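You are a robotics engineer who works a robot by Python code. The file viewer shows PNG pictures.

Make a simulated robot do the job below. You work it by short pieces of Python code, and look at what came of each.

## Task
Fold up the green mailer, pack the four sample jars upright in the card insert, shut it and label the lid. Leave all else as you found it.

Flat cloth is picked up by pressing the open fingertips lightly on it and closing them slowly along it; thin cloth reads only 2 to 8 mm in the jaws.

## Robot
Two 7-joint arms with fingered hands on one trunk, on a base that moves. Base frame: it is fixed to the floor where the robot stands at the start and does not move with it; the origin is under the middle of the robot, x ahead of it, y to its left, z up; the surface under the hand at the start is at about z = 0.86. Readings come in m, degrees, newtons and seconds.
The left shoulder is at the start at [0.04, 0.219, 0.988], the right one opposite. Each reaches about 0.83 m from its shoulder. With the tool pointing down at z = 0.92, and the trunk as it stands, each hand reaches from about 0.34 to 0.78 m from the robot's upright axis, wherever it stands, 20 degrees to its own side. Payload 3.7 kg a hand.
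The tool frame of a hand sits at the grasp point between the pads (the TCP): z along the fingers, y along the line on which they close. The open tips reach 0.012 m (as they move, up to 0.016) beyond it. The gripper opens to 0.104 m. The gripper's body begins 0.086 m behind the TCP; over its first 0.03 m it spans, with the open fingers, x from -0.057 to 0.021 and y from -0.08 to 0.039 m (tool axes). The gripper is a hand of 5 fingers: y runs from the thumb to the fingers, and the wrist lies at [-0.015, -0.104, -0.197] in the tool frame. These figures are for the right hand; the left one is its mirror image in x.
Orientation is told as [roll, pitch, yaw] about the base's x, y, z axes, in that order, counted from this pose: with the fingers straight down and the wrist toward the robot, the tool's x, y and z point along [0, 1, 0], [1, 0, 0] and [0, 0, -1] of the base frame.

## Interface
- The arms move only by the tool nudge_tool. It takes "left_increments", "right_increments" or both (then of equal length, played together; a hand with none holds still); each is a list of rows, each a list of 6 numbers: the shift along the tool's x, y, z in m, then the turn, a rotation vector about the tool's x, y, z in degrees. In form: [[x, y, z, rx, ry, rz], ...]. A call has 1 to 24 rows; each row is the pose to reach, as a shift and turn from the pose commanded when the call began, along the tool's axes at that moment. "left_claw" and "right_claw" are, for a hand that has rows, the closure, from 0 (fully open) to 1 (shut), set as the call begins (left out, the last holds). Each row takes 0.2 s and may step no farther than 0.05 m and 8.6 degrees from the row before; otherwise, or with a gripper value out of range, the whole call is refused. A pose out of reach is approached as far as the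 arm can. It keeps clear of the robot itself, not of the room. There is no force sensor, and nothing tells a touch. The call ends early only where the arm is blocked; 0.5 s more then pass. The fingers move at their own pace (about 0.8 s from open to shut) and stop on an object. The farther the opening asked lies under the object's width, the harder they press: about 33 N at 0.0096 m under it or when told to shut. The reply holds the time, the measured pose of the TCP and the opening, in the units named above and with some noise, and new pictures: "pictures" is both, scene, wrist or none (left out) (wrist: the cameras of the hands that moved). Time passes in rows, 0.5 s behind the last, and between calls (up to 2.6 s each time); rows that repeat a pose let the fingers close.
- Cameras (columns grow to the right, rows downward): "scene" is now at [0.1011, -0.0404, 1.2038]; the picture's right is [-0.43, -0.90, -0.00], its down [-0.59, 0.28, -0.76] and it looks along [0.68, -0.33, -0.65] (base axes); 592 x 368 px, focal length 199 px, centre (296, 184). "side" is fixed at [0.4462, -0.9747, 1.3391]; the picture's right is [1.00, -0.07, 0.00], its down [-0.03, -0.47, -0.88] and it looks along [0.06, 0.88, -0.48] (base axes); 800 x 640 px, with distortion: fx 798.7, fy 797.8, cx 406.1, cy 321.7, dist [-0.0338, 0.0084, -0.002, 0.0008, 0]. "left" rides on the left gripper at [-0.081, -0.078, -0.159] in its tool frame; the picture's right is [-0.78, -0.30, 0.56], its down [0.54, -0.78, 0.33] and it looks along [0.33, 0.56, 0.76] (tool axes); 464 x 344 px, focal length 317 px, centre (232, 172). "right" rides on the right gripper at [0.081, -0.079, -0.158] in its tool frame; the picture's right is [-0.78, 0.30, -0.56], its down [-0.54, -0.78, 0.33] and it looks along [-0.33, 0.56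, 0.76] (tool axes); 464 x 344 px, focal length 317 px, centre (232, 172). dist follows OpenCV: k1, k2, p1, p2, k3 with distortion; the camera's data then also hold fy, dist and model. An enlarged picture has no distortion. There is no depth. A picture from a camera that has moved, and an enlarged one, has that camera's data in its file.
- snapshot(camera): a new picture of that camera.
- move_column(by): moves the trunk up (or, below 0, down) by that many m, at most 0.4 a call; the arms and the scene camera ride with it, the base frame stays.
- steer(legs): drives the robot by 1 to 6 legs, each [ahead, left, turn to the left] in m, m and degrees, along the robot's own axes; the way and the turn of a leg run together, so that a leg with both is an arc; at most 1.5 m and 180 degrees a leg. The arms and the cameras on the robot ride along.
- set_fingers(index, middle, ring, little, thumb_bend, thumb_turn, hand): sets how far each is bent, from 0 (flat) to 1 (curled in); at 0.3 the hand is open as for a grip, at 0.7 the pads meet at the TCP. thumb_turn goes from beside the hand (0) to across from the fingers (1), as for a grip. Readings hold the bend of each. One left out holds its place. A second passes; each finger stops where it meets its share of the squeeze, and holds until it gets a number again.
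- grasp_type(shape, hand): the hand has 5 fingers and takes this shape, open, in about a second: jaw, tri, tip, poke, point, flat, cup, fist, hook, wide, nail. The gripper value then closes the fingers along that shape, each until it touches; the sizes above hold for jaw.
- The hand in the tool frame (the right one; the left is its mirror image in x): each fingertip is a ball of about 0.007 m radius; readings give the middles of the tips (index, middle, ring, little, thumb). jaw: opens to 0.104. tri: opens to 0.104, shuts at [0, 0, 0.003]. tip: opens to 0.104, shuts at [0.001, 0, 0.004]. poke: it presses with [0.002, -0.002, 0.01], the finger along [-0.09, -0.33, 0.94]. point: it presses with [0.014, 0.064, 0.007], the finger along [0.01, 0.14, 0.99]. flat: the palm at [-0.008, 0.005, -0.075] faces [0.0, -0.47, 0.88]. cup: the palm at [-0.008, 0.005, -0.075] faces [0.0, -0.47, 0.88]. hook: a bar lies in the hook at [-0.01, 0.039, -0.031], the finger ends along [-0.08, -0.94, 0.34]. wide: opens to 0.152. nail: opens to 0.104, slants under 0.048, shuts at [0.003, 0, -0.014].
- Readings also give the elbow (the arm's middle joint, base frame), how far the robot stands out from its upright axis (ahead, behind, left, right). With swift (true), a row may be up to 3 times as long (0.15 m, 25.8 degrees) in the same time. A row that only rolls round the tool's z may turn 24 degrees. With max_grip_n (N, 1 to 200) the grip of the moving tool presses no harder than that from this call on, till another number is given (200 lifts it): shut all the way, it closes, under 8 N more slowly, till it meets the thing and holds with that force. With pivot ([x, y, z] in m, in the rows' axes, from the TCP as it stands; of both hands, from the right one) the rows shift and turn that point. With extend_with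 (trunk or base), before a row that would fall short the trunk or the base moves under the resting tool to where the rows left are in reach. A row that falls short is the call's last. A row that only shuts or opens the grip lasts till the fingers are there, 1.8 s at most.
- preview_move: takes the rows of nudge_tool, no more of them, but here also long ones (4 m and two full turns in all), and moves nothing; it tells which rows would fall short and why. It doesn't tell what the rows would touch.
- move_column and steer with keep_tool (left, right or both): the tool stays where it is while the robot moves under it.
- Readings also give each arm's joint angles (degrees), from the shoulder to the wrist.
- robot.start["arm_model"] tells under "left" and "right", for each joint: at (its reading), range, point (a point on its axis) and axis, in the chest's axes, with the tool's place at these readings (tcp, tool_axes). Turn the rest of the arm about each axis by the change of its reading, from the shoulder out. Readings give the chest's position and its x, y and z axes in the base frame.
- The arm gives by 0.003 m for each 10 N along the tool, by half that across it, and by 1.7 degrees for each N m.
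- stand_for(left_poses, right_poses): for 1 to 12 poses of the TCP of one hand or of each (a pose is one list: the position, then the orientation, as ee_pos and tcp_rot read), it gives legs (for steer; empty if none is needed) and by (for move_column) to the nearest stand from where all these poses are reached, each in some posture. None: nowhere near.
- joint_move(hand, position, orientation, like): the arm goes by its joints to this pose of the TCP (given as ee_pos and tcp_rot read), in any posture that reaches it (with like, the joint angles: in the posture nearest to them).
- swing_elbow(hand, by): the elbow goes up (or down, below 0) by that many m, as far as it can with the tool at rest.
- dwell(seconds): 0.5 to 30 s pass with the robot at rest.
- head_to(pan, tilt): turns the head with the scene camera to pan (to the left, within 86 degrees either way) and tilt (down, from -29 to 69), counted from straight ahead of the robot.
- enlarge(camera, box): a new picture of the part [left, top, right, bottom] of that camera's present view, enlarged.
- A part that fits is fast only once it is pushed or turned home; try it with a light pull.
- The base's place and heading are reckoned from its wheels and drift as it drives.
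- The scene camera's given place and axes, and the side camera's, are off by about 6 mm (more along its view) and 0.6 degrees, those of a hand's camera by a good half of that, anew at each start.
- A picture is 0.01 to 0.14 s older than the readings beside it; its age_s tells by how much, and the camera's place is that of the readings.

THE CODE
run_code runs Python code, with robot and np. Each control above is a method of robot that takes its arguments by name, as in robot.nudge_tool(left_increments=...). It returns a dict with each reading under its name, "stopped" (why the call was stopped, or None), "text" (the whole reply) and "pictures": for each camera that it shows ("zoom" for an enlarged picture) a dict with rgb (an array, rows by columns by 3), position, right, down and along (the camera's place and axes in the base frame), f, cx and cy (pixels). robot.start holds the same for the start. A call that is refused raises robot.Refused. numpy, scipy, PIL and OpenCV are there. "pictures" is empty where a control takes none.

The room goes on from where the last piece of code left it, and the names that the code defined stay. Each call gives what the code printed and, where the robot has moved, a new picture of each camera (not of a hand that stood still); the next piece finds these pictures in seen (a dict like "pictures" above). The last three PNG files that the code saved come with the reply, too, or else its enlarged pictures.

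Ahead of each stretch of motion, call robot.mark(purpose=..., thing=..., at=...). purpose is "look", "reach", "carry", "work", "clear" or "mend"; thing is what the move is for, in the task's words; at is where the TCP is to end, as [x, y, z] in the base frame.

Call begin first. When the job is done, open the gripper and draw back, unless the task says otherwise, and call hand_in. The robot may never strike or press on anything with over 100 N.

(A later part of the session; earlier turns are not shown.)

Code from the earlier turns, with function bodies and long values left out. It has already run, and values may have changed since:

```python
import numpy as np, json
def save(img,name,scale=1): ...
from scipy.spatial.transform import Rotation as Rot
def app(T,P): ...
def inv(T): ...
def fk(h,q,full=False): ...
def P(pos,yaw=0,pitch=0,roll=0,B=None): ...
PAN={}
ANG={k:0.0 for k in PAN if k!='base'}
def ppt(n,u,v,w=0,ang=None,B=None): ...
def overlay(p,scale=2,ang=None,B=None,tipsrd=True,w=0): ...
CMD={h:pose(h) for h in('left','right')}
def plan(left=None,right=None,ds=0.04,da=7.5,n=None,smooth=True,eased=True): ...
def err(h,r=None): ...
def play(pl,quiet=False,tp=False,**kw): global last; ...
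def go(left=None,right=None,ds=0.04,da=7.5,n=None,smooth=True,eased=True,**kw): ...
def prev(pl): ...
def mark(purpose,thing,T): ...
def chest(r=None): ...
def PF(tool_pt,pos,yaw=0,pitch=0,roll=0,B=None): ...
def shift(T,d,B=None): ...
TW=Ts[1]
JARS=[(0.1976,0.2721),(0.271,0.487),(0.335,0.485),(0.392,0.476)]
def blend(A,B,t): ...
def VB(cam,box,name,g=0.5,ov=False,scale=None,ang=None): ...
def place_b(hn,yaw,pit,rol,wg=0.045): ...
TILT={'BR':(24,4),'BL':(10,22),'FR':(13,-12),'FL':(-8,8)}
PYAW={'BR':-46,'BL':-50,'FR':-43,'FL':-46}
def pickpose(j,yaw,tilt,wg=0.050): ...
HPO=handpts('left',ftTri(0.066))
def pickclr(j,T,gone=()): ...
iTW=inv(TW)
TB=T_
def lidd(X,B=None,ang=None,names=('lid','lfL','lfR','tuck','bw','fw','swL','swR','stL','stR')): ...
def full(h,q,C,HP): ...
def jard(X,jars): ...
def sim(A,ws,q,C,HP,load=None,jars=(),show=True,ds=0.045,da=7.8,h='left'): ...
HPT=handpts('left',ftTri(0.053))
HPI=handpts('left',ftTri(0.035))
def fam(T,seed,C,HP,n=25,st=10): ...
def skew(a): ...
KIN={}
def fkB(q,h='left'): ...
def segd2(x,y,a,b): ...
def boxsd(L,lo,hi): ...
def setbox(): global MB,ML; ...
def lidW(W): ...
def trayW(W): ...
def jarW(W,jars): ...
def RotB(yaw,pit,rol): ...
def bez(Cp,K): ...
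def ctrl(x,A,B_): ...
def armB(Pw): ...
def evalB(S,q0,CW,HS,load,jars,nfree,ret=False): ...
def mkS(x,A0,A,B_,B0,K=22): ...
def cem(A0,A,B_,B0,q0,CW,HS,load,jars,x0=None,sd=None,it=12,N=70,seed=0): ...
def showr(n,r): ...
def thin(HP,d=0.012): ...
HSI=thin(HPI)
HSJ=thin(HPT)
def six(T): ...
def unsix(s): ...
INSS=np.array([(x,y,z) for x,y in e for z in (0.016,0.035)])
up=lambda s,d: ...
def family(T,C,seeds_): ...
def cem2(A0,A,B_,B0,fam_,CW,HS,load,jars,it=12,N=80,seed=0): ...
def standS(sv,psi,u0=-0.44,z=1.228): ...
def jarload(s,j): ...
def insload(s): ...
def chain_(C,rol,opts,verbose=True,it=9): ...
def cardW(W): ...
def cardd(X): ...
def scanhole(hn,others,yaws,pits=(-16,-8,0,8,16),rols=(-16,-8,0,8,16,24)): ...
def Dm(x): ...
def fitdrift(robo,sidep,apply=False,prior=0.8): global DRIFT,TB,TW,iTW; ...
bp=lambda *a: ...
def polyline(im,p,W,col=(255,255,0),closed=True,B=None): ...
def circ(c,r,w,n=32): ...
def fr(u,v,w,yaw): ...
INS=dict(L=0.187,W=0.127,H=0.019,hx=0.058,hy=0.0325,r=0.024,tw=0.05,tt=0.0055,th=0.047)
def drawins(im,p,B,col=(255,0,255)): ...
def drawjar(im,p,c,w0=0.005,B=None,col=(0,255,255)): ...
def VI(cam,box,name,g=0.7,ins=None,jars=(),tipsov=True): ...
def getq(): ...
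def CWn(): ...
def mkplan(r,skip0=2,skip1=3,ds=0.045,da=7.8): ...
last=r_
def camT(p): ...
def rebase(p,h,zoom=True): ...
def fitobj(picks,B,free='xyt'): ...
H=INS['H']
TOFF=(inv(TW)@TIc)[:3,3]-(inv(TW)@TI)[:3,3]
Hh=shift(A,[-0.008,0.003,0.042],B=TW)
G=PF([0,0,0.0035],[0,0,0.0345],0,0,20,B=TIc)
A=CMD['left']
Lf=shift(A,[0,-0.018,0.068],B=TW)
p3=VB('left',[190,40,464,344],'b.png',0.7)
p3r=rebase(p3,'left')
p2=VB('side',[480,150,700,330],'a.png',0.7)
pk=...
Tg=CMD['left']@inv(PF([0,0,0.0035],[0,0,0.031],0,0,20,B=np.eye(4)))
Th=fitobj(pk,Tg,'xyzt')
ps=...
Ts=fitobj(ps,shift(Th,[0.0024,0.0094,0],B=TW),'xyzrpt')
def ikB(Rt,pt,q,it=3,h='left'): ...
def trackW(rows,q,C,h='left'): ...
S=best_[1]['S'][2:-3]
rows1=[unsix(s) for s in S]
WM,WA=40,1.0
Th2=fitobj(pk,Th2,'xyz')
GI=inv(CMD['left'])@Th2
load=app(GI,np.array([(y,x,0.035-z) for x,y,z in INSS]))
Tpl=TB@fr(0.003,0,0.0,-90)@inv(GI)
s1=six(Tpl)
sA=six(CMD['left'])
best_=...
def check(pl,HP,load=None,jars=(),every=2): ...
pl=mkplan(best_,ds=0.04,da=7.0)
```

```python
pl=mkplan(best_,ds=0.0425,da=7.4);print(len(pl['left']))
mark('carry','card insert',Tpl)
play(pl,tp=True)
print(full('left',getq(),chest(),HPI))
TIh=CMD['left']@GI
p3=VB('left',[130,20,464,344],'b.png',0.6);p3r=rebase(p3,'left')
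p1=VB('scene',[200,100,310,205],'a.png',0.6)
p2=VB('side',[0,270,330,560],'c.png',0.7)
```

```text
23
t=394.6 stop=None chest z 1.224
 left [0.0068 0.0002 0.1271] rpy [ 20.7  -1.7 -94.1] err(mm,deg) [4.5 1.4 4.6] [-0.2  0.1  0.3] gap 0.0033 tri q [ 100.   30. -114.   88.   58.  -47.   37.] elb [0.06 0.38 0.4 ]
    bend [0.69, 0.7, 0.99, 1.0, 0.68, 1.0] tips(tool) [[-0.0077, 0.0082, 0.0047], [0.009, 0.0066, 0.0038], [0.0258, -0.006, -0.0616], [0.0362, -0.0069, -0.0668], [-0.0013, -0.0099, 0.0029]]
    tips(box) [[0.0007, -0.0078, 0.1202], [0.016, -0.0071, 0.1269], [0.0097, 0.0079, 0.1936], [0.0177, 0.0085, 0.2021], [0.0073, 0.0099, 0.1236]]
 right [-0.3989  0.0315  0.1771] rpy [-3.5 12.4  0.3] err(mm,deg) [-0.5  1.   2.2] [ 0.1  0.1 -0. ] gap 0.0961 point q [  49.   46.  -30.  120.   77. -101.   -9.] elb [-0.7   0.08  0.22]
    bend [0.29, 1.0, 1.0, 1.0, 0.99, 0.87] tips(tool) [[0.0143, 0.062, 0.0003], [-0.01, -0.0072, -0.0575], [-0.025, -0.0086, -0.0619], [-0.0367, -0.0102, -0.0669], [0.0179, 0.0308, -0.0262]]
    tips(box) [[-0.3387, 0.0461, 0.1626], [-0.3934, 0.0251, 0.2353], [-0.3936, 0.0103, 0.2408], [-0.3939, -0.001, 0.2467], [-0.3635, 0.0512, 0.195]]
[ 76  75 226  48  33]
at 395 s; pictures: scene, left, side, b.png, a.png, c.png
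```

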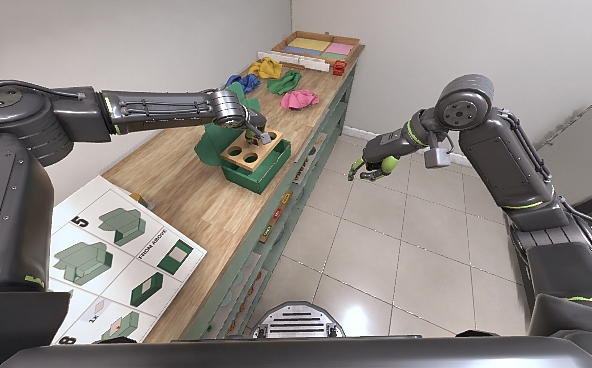

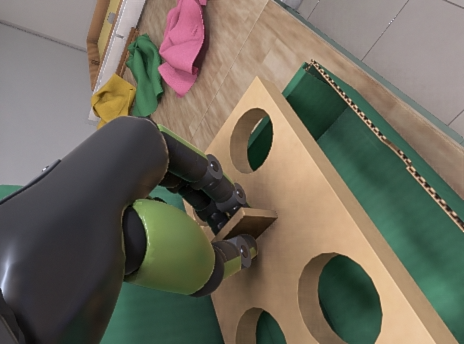

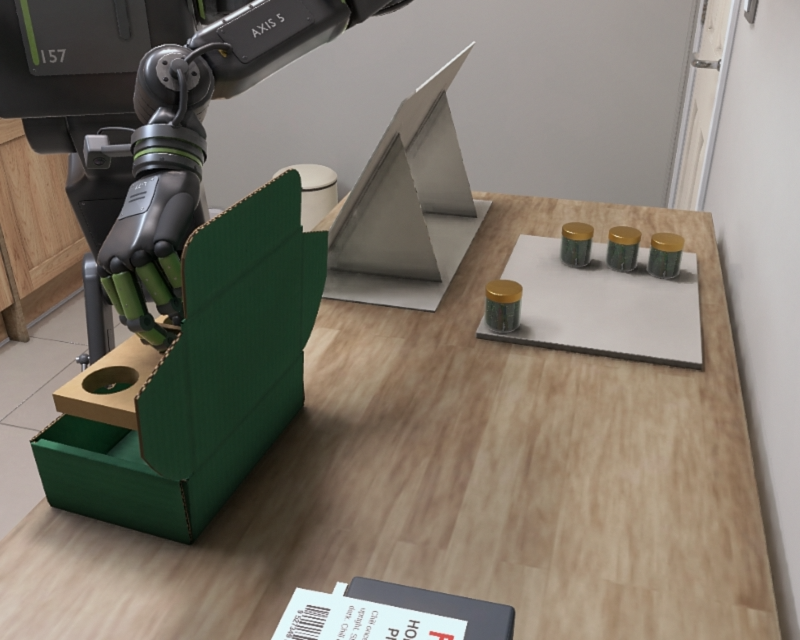

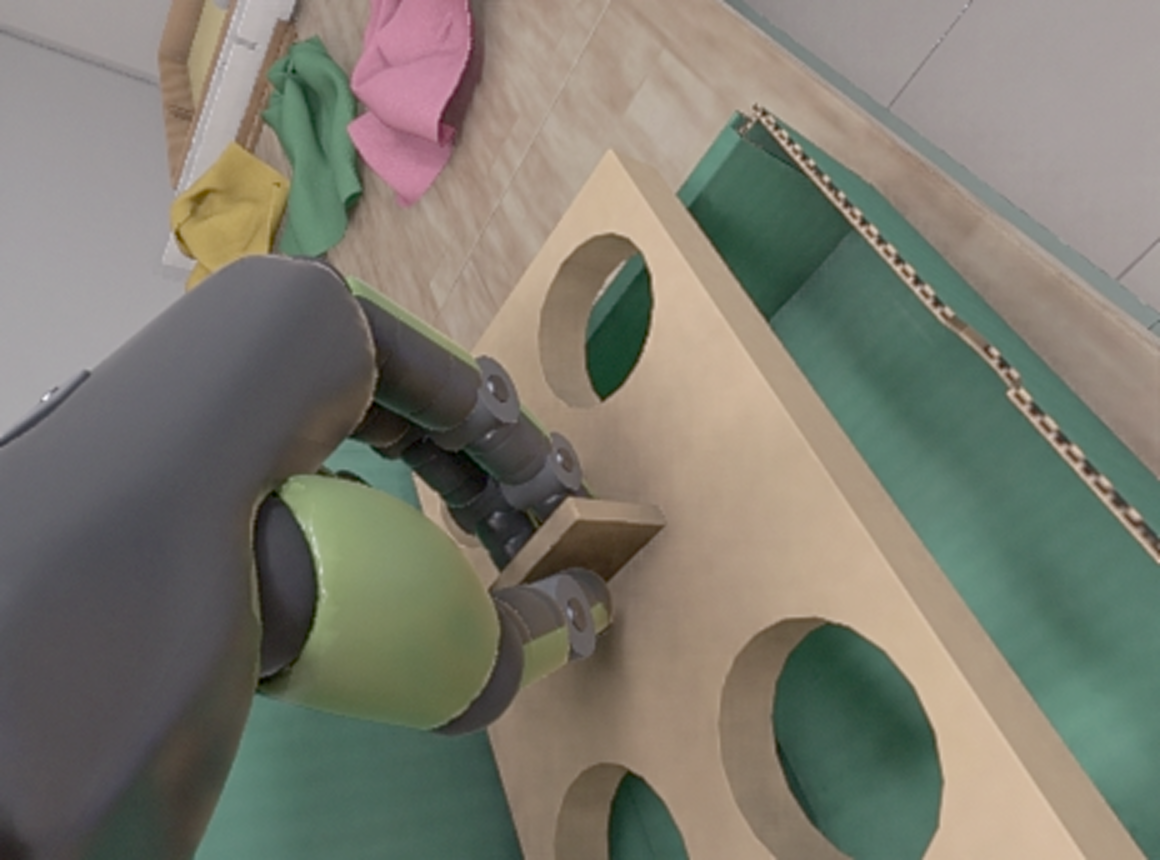

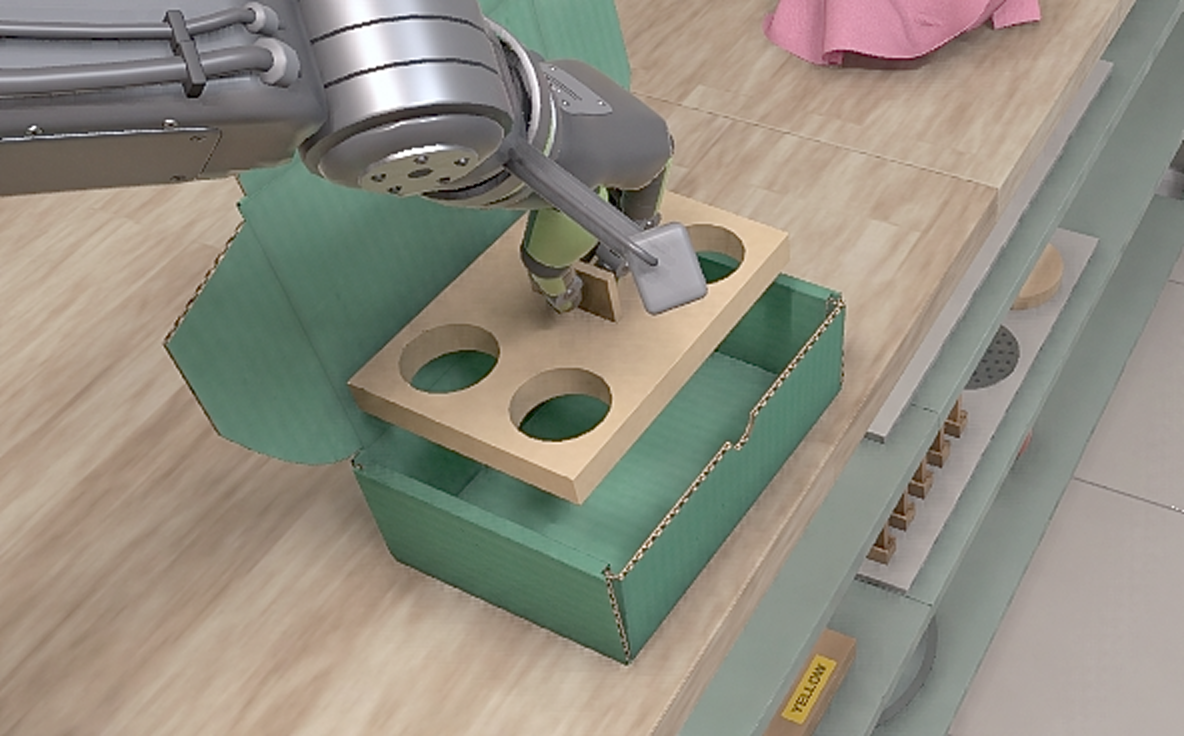

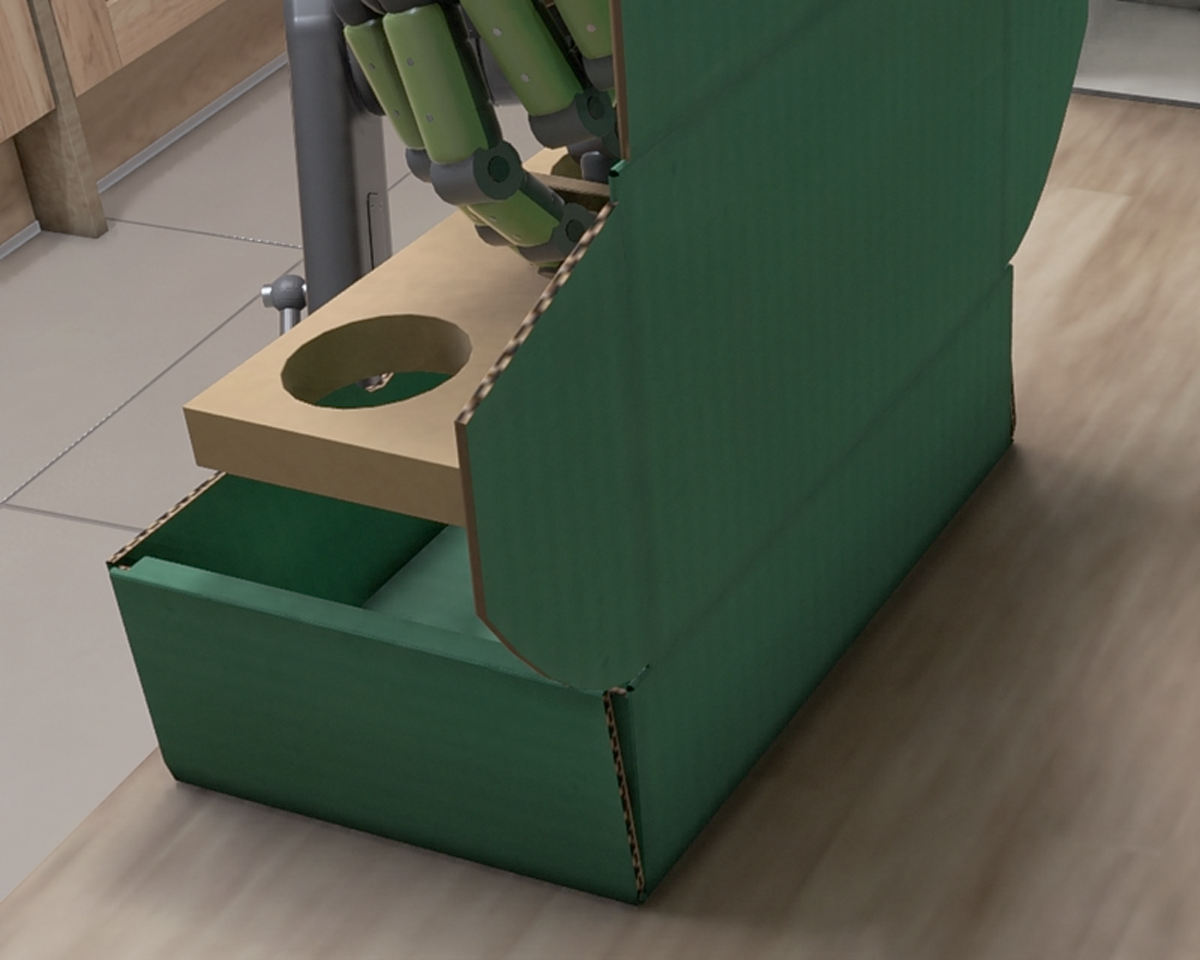

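```python
TIh=CMD['left']@GI
print(np.round(inv(TB)@TIh,4))
for p in (p1,p2,p3r): print(p['rgb'].shape,p['scale'],p['f'],p['cx'],p['cy'],np.round(app(inv(TB),p['position']),3))
def both(p,name,ins):
    im=np.ascontiguousarray(overlay(p,p['scale'],None,None)); drawins(im,p,ins); save(im,name)
both(p1,'a1.png',TIh);both(p2,'a2.png',TIh);both(p3r,'a3.png',TIh)
```

```text
[[-0.     1.    -0.     0.003]
 [-1.    -0.    -0.     0.   ]
 [-0.     0.     1.     0.088]
 [ 0.     0.     0.     1.   ]]
(368, 592, 3) 2 698.1 439.7 294.4 [-0.368  0.396  0.56 ]
(640, 800, 3) 1.5 1738.3 898.3 112.5 [ 0.4   -0.512  0.477]
(344, 464, 3) 2.5 336.3 217.7 161.4 [-0.128  0.093  0.242]
at 395 s; pictures: a1.png, a2.png, a3.png
```

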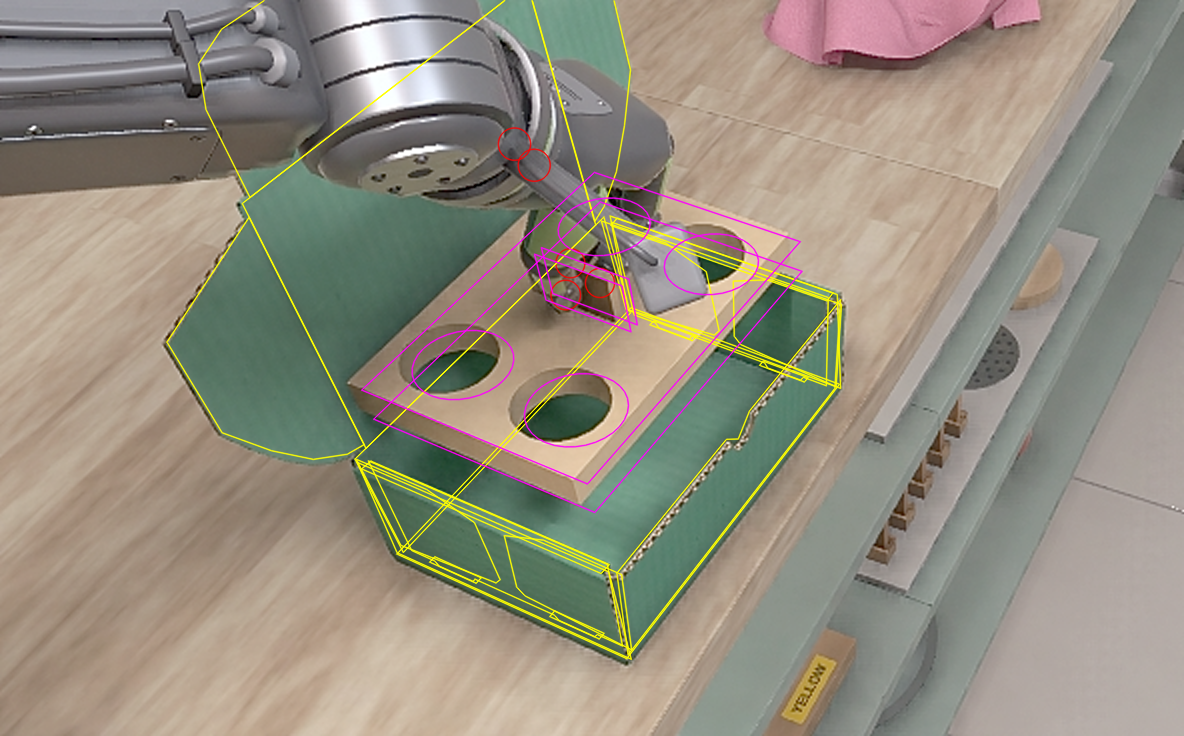

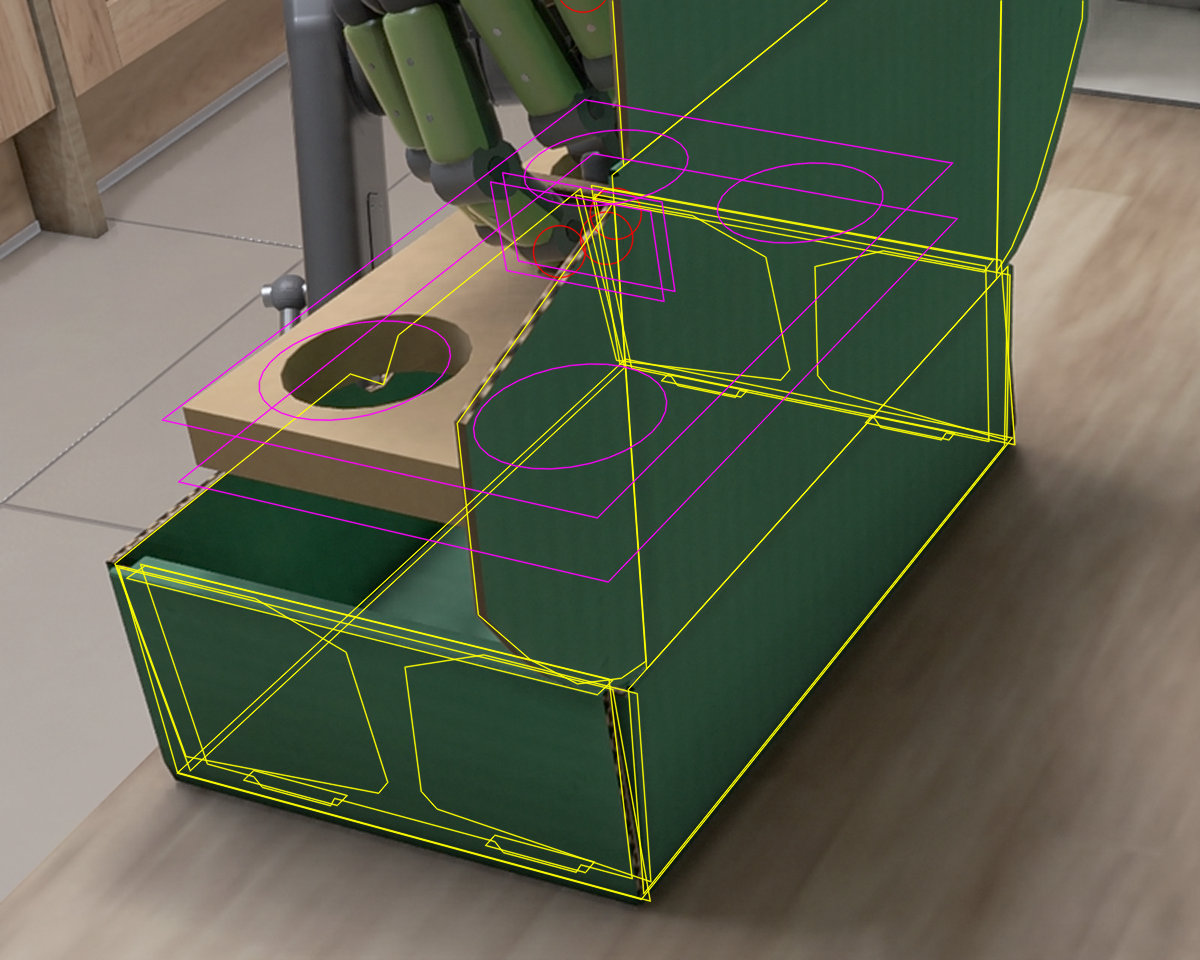

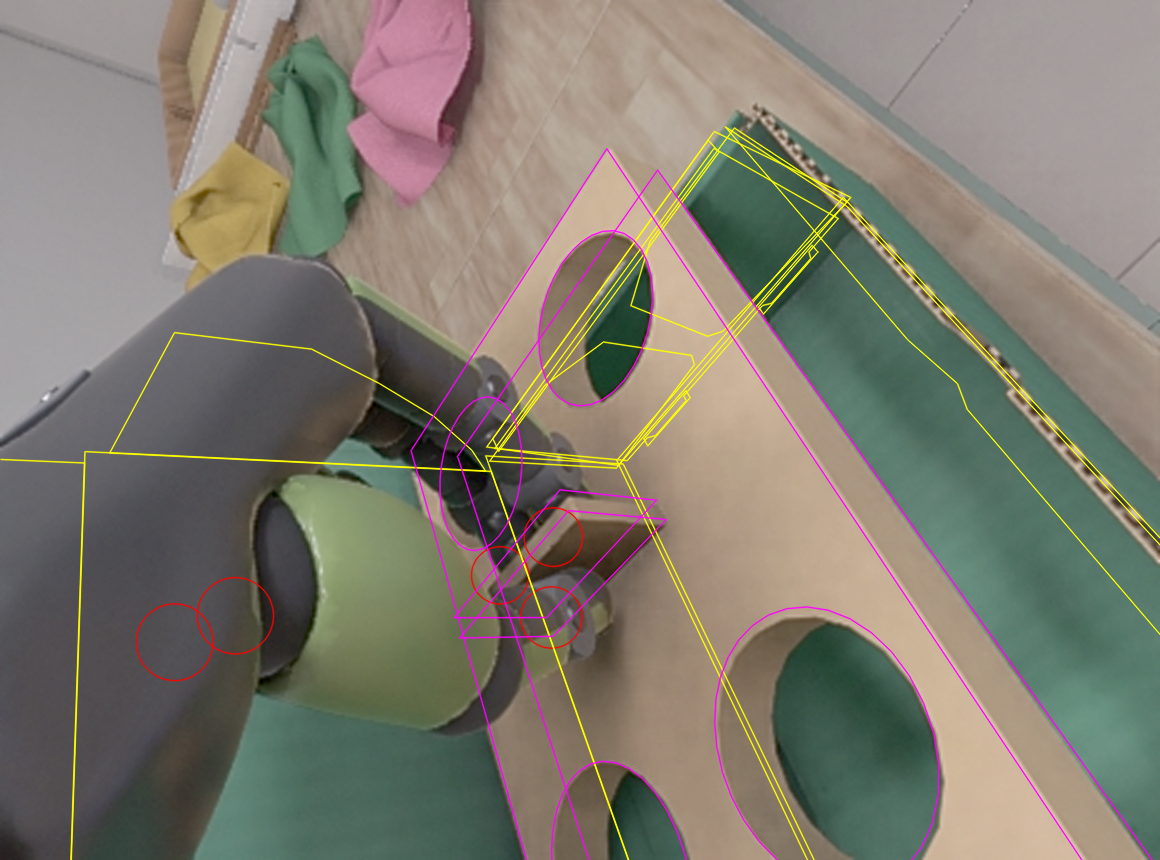

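```python
a,b,H=INS['L']/2,INS['W']/2,INS['H']
pk=[(p1,348,384,(-a,b,H)),(p1,574,480,(-a,-b,H)),(p1,579,505,(-a,-b,0)),(p1,789,233,(a,-b,H)),(p2,184,407,(a,-b,H)),(p2,195,464,(a,-b,0)),
    (p1,449,357,(-INS['hx'],INS['hy'],H)),(p1,560,404,(-INS['hx'],-INS['hy'],H)),(p2,376,361,(INS['hx'],-INS['hy'],H))]
TIm=fitobj(pk,TIh,'xyzt'); print(np.round(inv(TB)@TIm,4))
TIm2=fitobj(pk,TIh,'xyztrp'); print(np.round(inv(TB)@TIm2,4))
# box with same cameras
bk=[(p1,627,665,(-0.0735,0.1085,-0.003)),(p2,641,905,(0.0735,-0.1085,-0.003)),(p2,178,779,(-0.0735,-0.1085,-0.003)),(p2,1014,441,(0.0735,0.1085,-0.003))]
fitobj(bk,TB,'xyt')
print(ANG)
print(ppt('fw',0,0,0) if False else '')
print({k:np.round(v['poly'],4).tolist() for k,v in PAN.items() if k in('fw','bw','lid')})
r=last; print(err('left',r))
```

```text
{'x': -0.0023, 'y': 0.0052, 'z': 0.0035, 't': -0.0605} res [-0.5 -0.3 -0.6 -1.1  0.5  0.6 -0.3  1.2 -0.6 -0.1  0.7  1.3 -0.   0.3  1.1 -0.5 -0.3 -1.2]
[[-0.0011  1.     -0.      0.0082]
 [-1.     -0.0011 -0.      0.0023]
 [-0.      0.      1.      0.0915]
 [ 0.      0.      0.      1.    ]]
{'x': -0.0007, 'y': 0.0064, 'z': 0.0026, 't': -0.4482, 'r': 0.0115, 'p': -1.0464} res [-0.1 -0.  -1.2 -0.5  0.1  0.9 -0.5 -0.1 -0.8 -0.2  0.3  1.4  0.1  0.4  0.7 -0.2 -0.2 -0.7]
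[[-0.0078  1.     -0.0001  0.0094]
 [-0.9998 -0.0078  0.0183  0.0007]
 [ 0.0183  0.0002  0.9998  0.0906]
 [ 0.      0.      0.      1.    ]]
{'x': -0.0009, 'y': 0.0013, 't': -0.225} res [ 0.8  0.6  1.1  0.4 -1.5 -0.8  1.3  0.8]
{'fw': np.float64(84.94468949776572), 'bw': 85, 'lid': 0, 'tuck': 0, 'feL': 90, 'beL': 90, 'swL': 90, 'stL': 96, 'iwL': 84, 'lfL': 0, 'feR': 90, 'beR': 90, 'swR': np.float64(89.75040218202484), 'stR': 96, 'iwR': 84, 'lfR': 0}

{'fw': [[-0.0717, -0.1051], [-0.1397, -0.1051], [-0.1397, -0.011], [-0.1295, 0.0], [-0.1397, 0.011], [-0.1397, 0.1051], [-0.0717, 0.1051]], 'bw': [[0.0717, -0.1051], [0.1399, -0.1051], [0.1399, 0.1051], [0.0717, 0.1051]], 'lid': [[0.1399, -0.0971], [0.2796, -0.0971], [0.2796, 0.0971], [0.1399, 0.0971]]}
(array([4.5, 1.4, 4.6]), array([-0.2,  0.1,  0.3]))
at 395 s; pictures: none, as the robot has not moved
```

```python
C0_=CMD['left'].copy()
w1=shift(C0_,[-0.006,-0.0003,-0.016]);w2=shift(C0_,[-0.007,-0.0005,-0.05]);Tg=shift(C0_,[-0.007,-0.0005,-0.0915])
pl=plan(left=[w1,w2,Tg],ds=0.016)
check(pl,HPT if False else HPI)
print(HPI[0].shape,HPT[0].shape)
```

```text
[ -0.06   -0.043   0.117 -98.877   1.539  20.784] [  99   29 -114   87   56  -47   39] [ 73  81 230  55  33 999 999 999 999] e0
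[ -0.064  -0.043   0.089 -98.877   1.539  20.784] [  96   28 -114   86   52  -46   41] [ 60  83 224  56  33 999 999 999 999] e0
[ -0.064  -0.043   0.061 -98.877   1.539  20.784] [  92   27 -115   84   48  -44   44] [ 46  80 216  46  32 999 999 999 999] e0
[ -0.064  -0.043   0.036 -98.877   1.539  20.784] [  89   27 -115   82   45  -43   45] [ 34  70 210  37  32 999 999 999 999] e0
[ -0.064  -0.043   0.031 -98.877   1.539  20.784] [  89   26 -115   82   45  -43   46] [ 32  65 209  35  32 999 999 999 999] e0
8 rows; min armC,armB,hC,hB,mg,hJ,ldC,ldB,ldJ [ 32  65 209  35  32 999 999 999 999]
(220, 3) (220, 3)
at 395 s; pictures: none, as the robot has not moved
```

```python
mark('carry','card insert',Tg)
r=play(pl)
TIh=CMD['left']@GI
p1=VB('scene',[270,120,400,230],'a1.png',0.7);p2=VB('side',[10,190,330,450],'a2.png',0.7);p3=VB('left',[0,0,464,344],'a3.png',0.7)
print(p1['cx'],p2['cx'])
```

```text
t=396.7 stop=None chest z 1.225
 left [-0.0037  0.0004  0.0339] rpy [ 20.7  -1.7 -94.1] err(mm,deg) [1.  2.2 2.9] [-0.2  0.1  0.3] gap 0.0048 tri q [  89.   27. -115.   83.   44.  -43.   46.] elb [0.05 0.36 0.35]
 right [-0.399   0.0315  0.1772] rpy [-3.6 12.3  0.4] err(mm,deg) [-0.6  1.   2.3] [-0.   0.   0.1] gap 0.0961 point q [  49.   46.  -30.  120.   77. -101.   -9.] elb [-0.69  0.08  0.23]
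165.5 980.2
at 397 s; pictures: scene, left, side, a1.png, a2.png, a3.png
```

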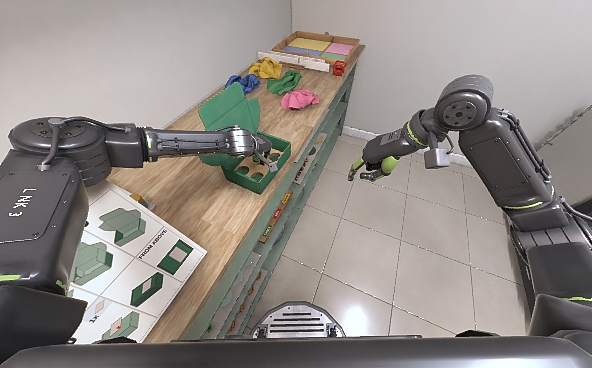

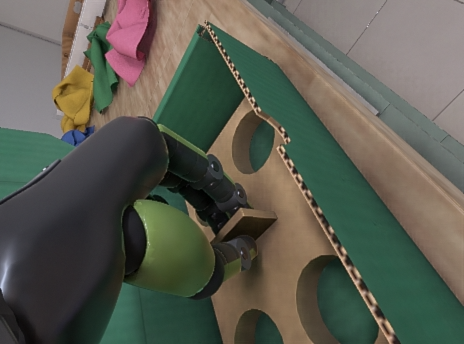

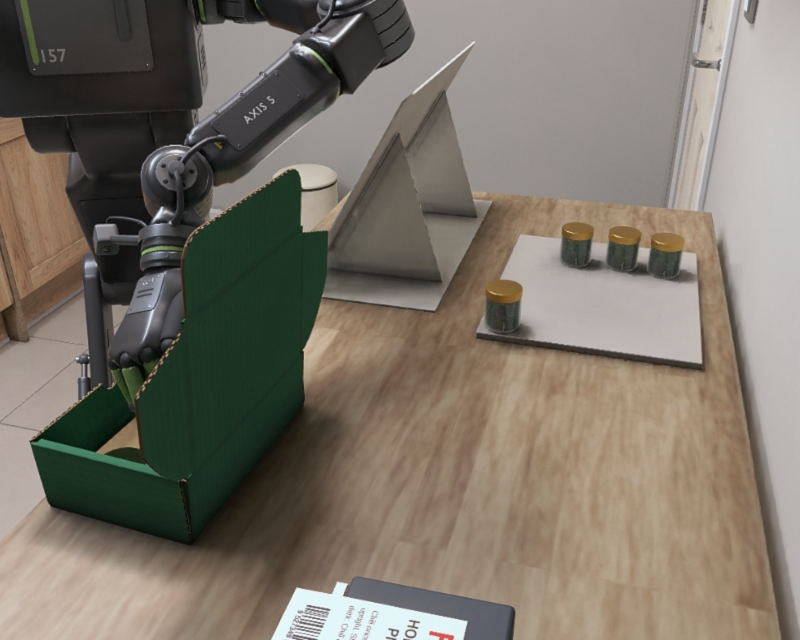

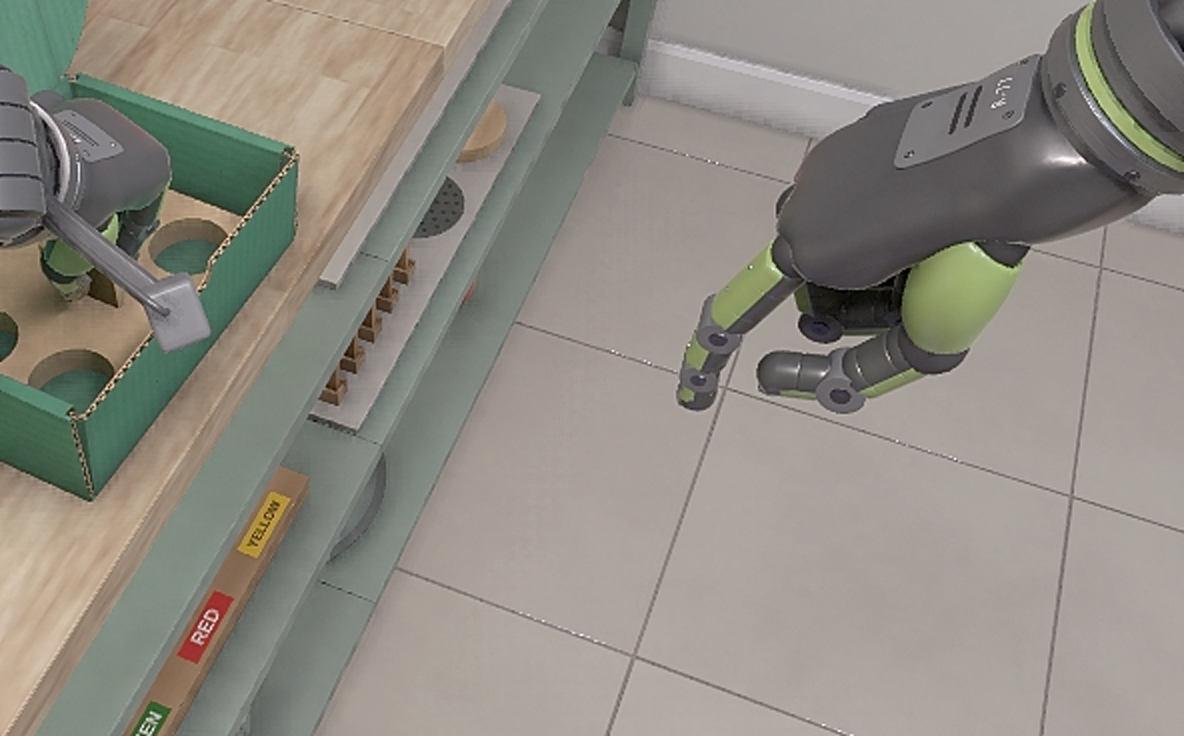

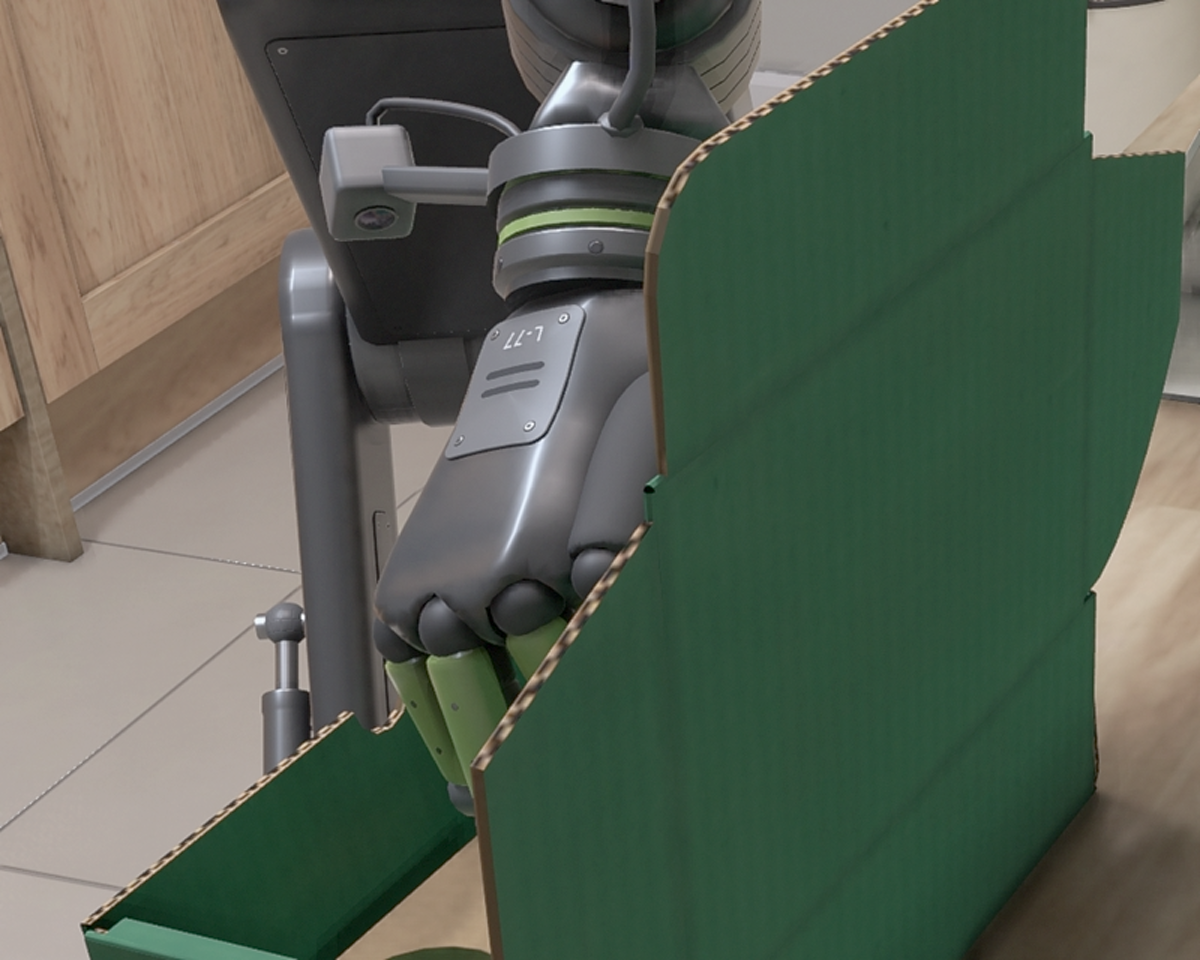

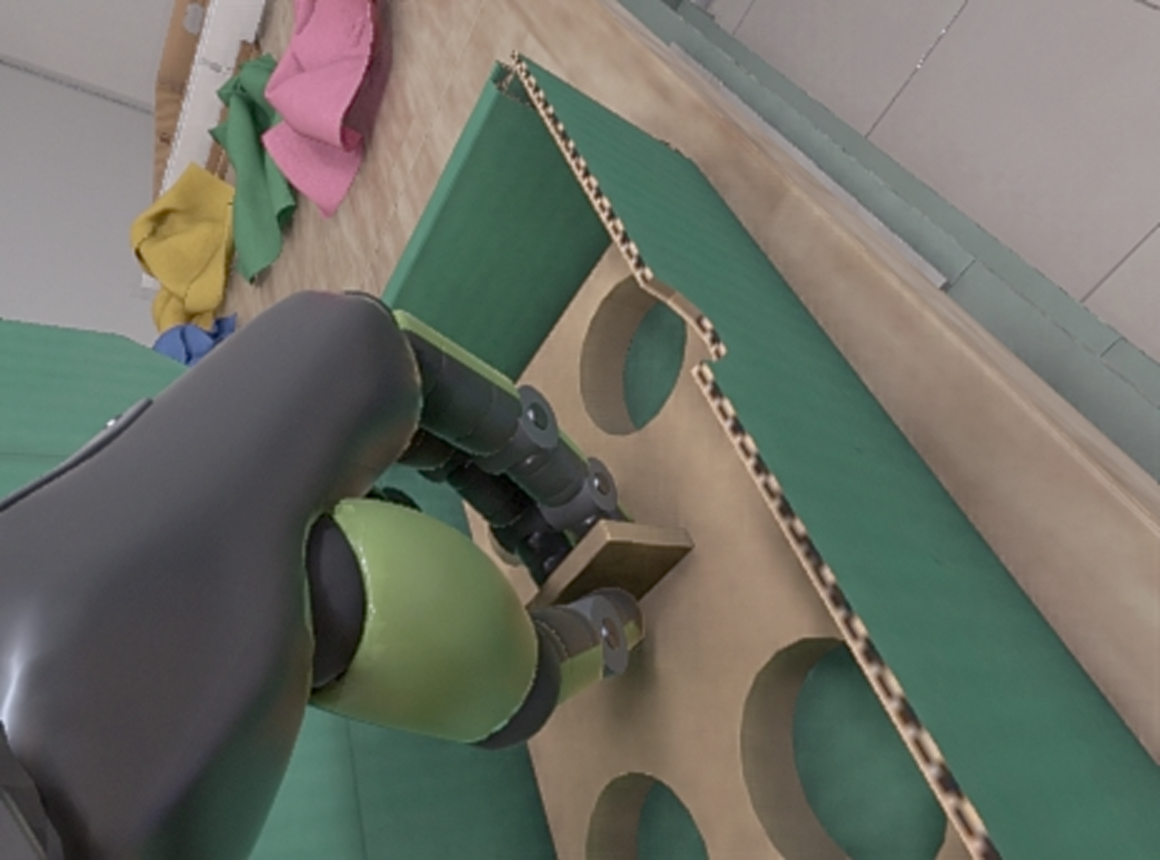

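```python
TIb=TB@fr(0.002,0,0,-90)
p1=VB('scene',[205,120,315,200],'a1.png',0.7);p2=VB('side',[10,340,260,550],'a2.png',0.7);p3=VB('left',[0,0,464,344],'a3.png',0.7)
p3r=rebase(p3,'left')
both(p1,'a1.png',TIb);both(p2,'a2.png',TIb);both(p3,'a3.png',TIb)
```

```text
at 397 s; pictures: a1.png, a2.png, a3.png
```

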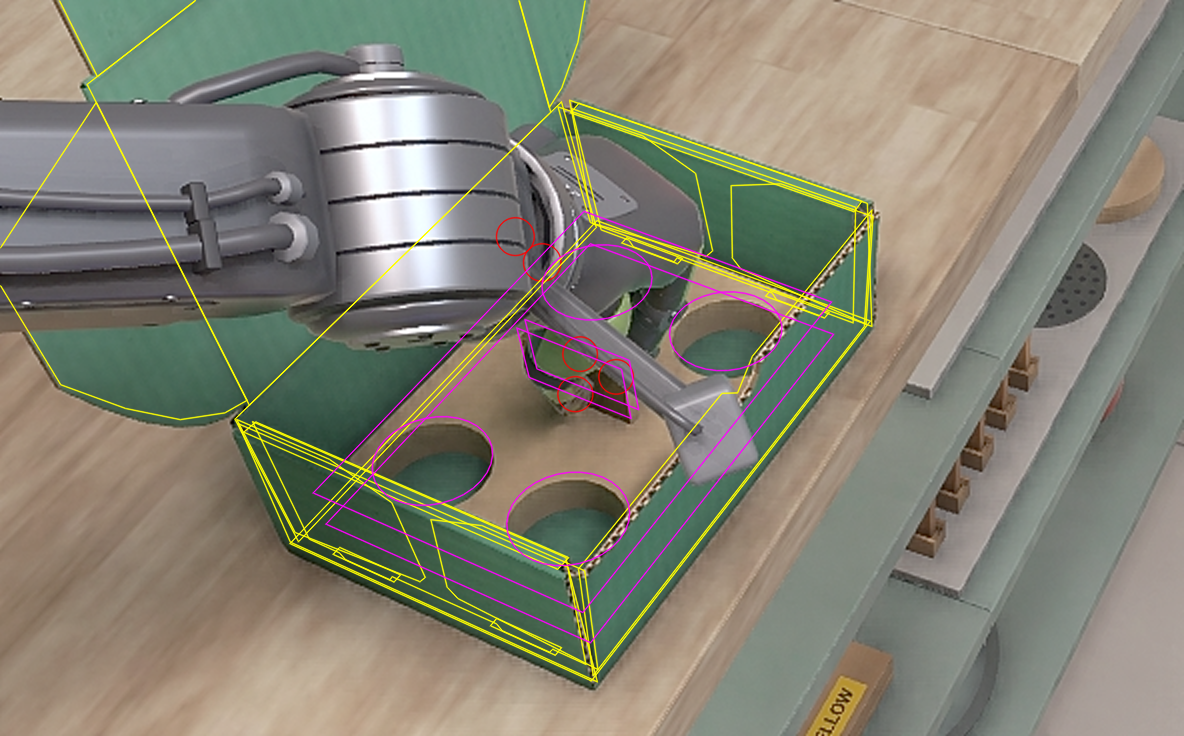

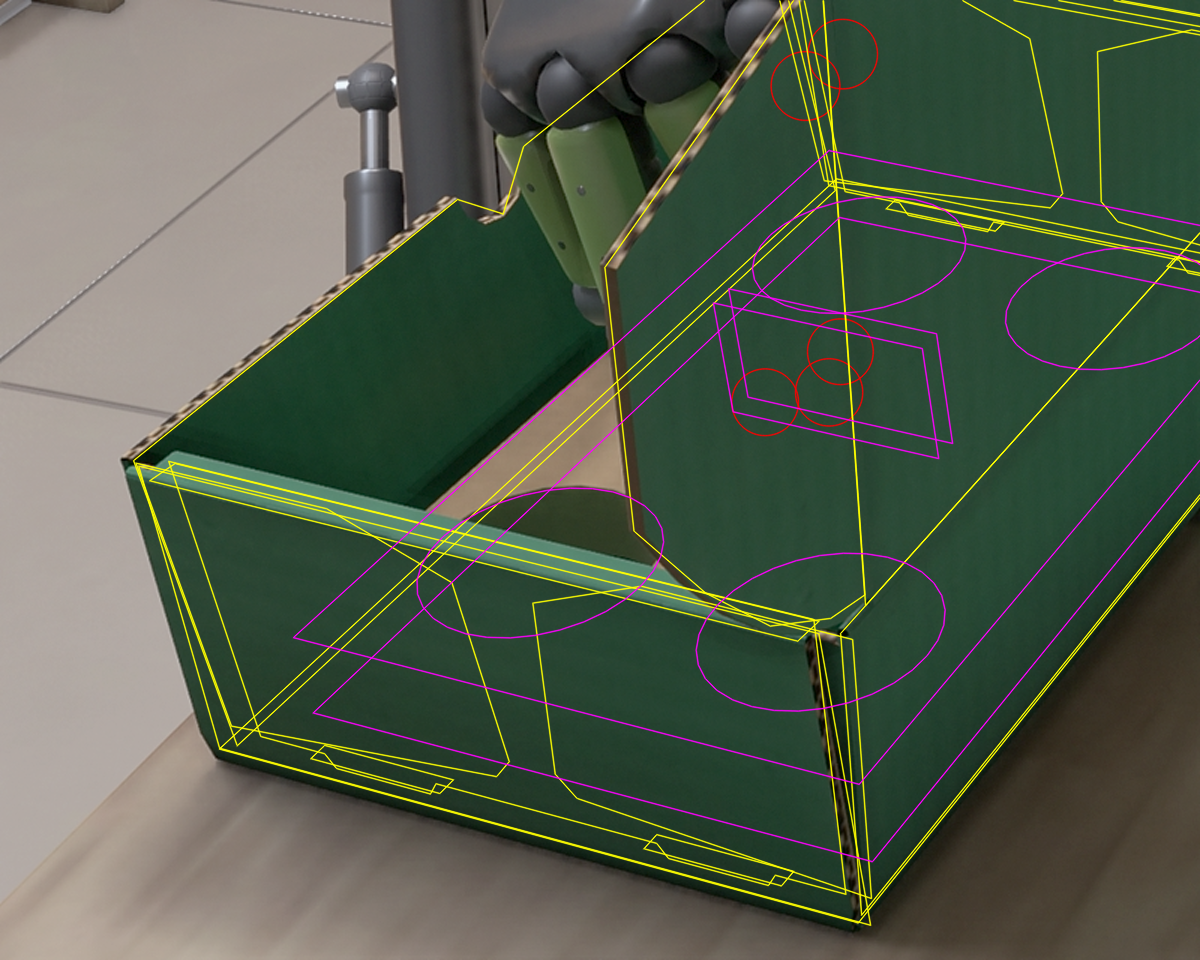

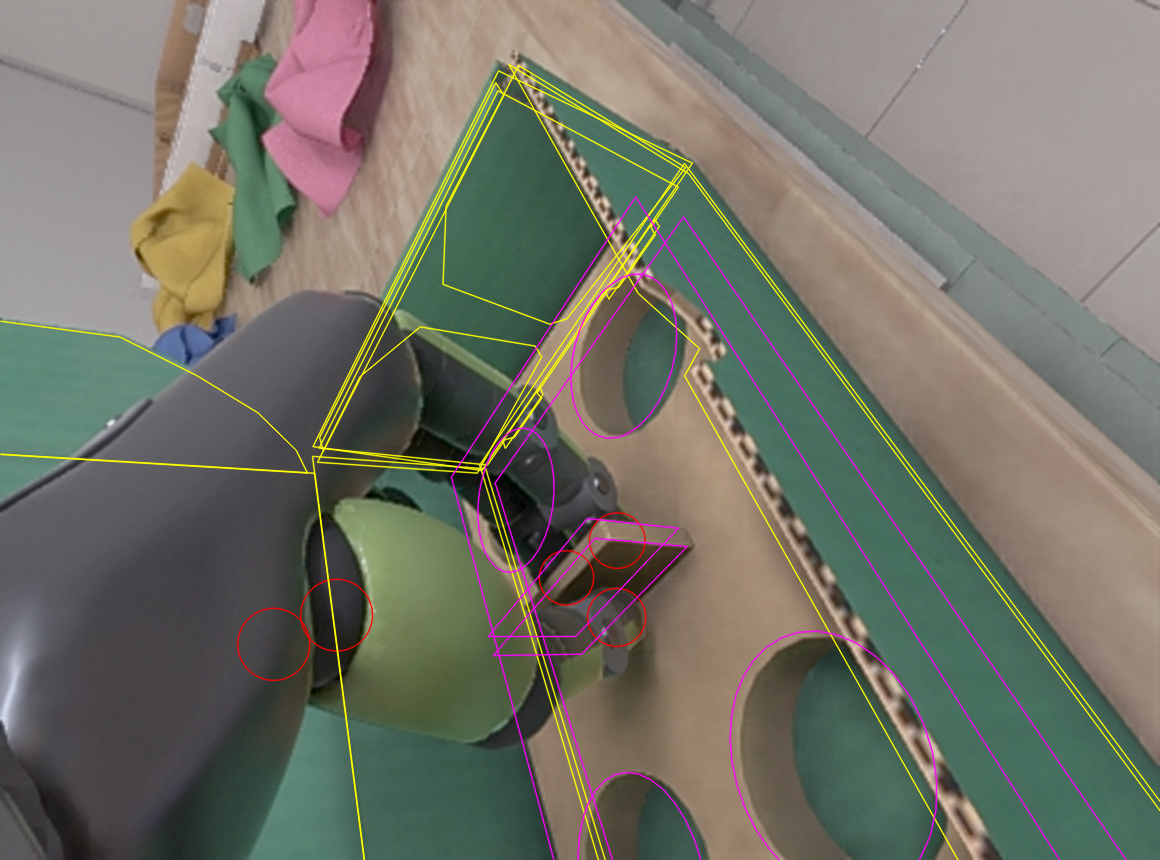

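```python
import time
JARS0=[tuple(np.array(j)+TOFF[:2]) for j in JARS]   # as seen in the CMD frame
JARSnom=list(JARS);JARS=list(JARS0)
def jl(excl=()): return [j for i,j in enumerate(JARS) if j is not None and i not in excl]
A0=six(CMD['left']);A=up(A0,0.062)
t0=time.time();RS={}
for j,hn,yw in [(3,'BR',48),(3,'BR',40),(3,'BR',56)]:
    Tp=pickpose(j,yw,TILT[hn]);B0=six(Tp);B=up(B0,0.04)
    r=cem(A0,A,B,B0,getq(),CWn(),HSJ,None,jl(),it=12,N=60);showr('go%d/%d'%(j+1,yw),r);print('  pickclr',pickclr(j,Tp))
    P0=six(TB@place_b(hn,PYAW[hn],*TILT[hn]));P1=up(P0,0.075)
    r2=cem(B0,up(B0,0.03),P1,P0,r['q'],CWn(),HSJ,jarload(B0,j),jl([j]),it=12,N=60);showr(hn,r2);RS[yw]=(r,r2)
print(time.time()-t0)
```

```text
go4/48  cost 33.3 rows 24.1 aC 29 aL 62 hC 14/27 mg 14 E 0.0 rate 12 J4 110 J6 43 top 0.33 q [  90   67 -130   60   54  -84  121]
  pickclr (np.float64(0.019199057206698893), 'jar3')
BR      cost 29.4 rows 22.8 aC 29 aL 43 hC 6/22 mg 12 E 0.0 rate 9 J4 115 J6 62 top 0.27 q [  87   14 -121   69   28  -62  108]
go4/40  cost 29.0 rows 22.5 aC 31 aL 62 hC 14/39 mg 12 E 0.0 rate 10 J4 118 J6 43 top 0.27 q [  92   73 -130   68   46  -81  121]
  pickclr (np.float64(0.014081929377987162), 'jar3')
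BR      cost 26.7 rows 23.2 aC 31 aL 43 hC 6/26 mg 16 E 0.0 rate 9 J4 107 J6 63 top 0.35 q [  85   15 -118   69   26  -63  105]
go4/56  cost 39.7 rows 23.4 aC 21 aL 62 hC 14/38 mg 12 E 0.0 rate 10 J4 109 J6 43 top 0.31 q [  86   62 -129   49   61  -86  121]
  pickclr (np.float64(0.024238770727055423), 'jar3')
BR      cost 35.6 rows 23.8 aC 21 aL 43 hC 6/22 mg 16 E 0.0 rate 11 J4 96 J6 62 top 0.38 q [  86   14 -120   69   27  -62  107]
17.287258625030518
at 397 s; pictures: none, as the robot has not moved
```

```python
j,hn,yw=3,'BR',43
Tp=pickpose(j,yw,TILT[hn]);B0=six(Tp);B=up(B0,0.04)
best=None
for sd in range(3):
    r=cem(A0,A,B,B0,getq(),CWn(),HSJ,None,jl(),it=14,N=70,seed=sd);showr('go',r)
    if best is None or r['cost']<best['cost']: best=r
rg=best
Cs=CMD['left'].copy();CMD['left']=unsix(A);plg=mkplan(rg);CMD['left']=Cs
pl0={'left':[shift(Cs,[0,0,z]) for z in (0.0005,0.010,0.036,0.062)]}
check({'left':pl0['left']+plg['left']},HPO,None,jl());print(len(plg['left']))
```

```text
go      cost 30.2 rows 23.0 aC 30 aL 62 hC 14/27 mg 13 E 0.0 rate 10 J4 115 J6 43 top 0.31 q [  91   71 -129   65   48  -83  121]
go      cost 29.7 rows 22.8 aC 32 aL 62 hC 14/44 mg 11 E 0.0 rate 13 J4 121 J6 43 top 0.34 q [  91   71 -130   65   49  -82  121]
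go      cost 29.4 rows 23.0 aC 32 aL 62 hC 14/39 mg 12 E 0.0 rate 9 J4 112 J6 43 top 0.32 q [  91   71 -130   65   49  -82  121]
[ -0.064  -0.043   0.032 -98.877   1.539  20.784] [  88   26 -115   82   44  -43   46] [ 32  66 209  35  32 322 999 999 999] e0
[ -0.064  -0.043   0.067 -98.877   1.539  20.784] [  93   28 -114   85   49  -45   43] [ 49  81 218  46  33 338 999 999 999] e0
[ -0.066  -0.038   0.112 -96.966   1.727  20.645] [  98   29 -113   89   53  -49   43] [ 71  89 230  60  34 340 999 999 999] e0
[ -0.067  -0.003   0.191 -84.007   3.183  19.577] [ 107   32 -110   99   57  -65   54] [113 126 249  68  37 345 999 999 999] e0
[ -0.049   0.04    0.257 -69.128   5.106  18.141] [ 115   36 -107  105   63  -80   64] [139 169 236  57  35 346 999 999 999] e0
[ -0.012   0.086   0.3   -54.221   7.3    16.499] [ 122   41 -108  108   67  -90   72] [151 198 197  46  25 336 999 999 999] e0
[  0.042   0.137   0.321 -39.285   9.776  14.675] [ 129   47 -114  111   68  -96   79] [154 211 145  88  19 308 999 999 999] e0
[  0.109   0.19    0.319 -24.836  12.35   12.738] [ 134   56 -120  112   64 -100   84] [141 216  94 159  15 267 999 999 999] e0
[  0.177   0.24    0.3   -11.841  14.782  10.919] [ 134   65 -125  111   56 -102   86] [118 225  84 180  13 226 999 999 999] e0
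[ 0.241  0.29   0.272  0.443 17.092  9.197] [ 131   73 -126  107   48 -103   88] [ 92 243 116 187  12 193 999 999 999] e0
[ 0.301  0.342  0.236 12.795 19.329  7.501] [ 126   78 -127   99   41 -100   92] [ 72 251 100 227  15 172 999 999 999] e0
[ 0.352  0.397  0.194 25.972 21.551  5.848] [ 119   80 -128   88   39  -97   99] [ 60 262 110 264  18 133 999 999 999] e0
[ 0.386  0.453  0.138 39.387 23.534  4.353] [ 108   77 -129   75   42  -92  110] [ 51 282 141 284  18  60 999 999 999] e0
[ 0.39   0.466  0.093 43.    24.     4.   ] [  99   74 -130   70   46  -87  117] [ 42 281 154 283  17  15 999 999 999] e0
27 rows; min armC,armB,hC,hB,mg,hJ,ldC,ldB,ldJ [ 32  66  81  35  12  15 999 999 999]
23
at 397 s; pictures: none, as the robot has not moved
```

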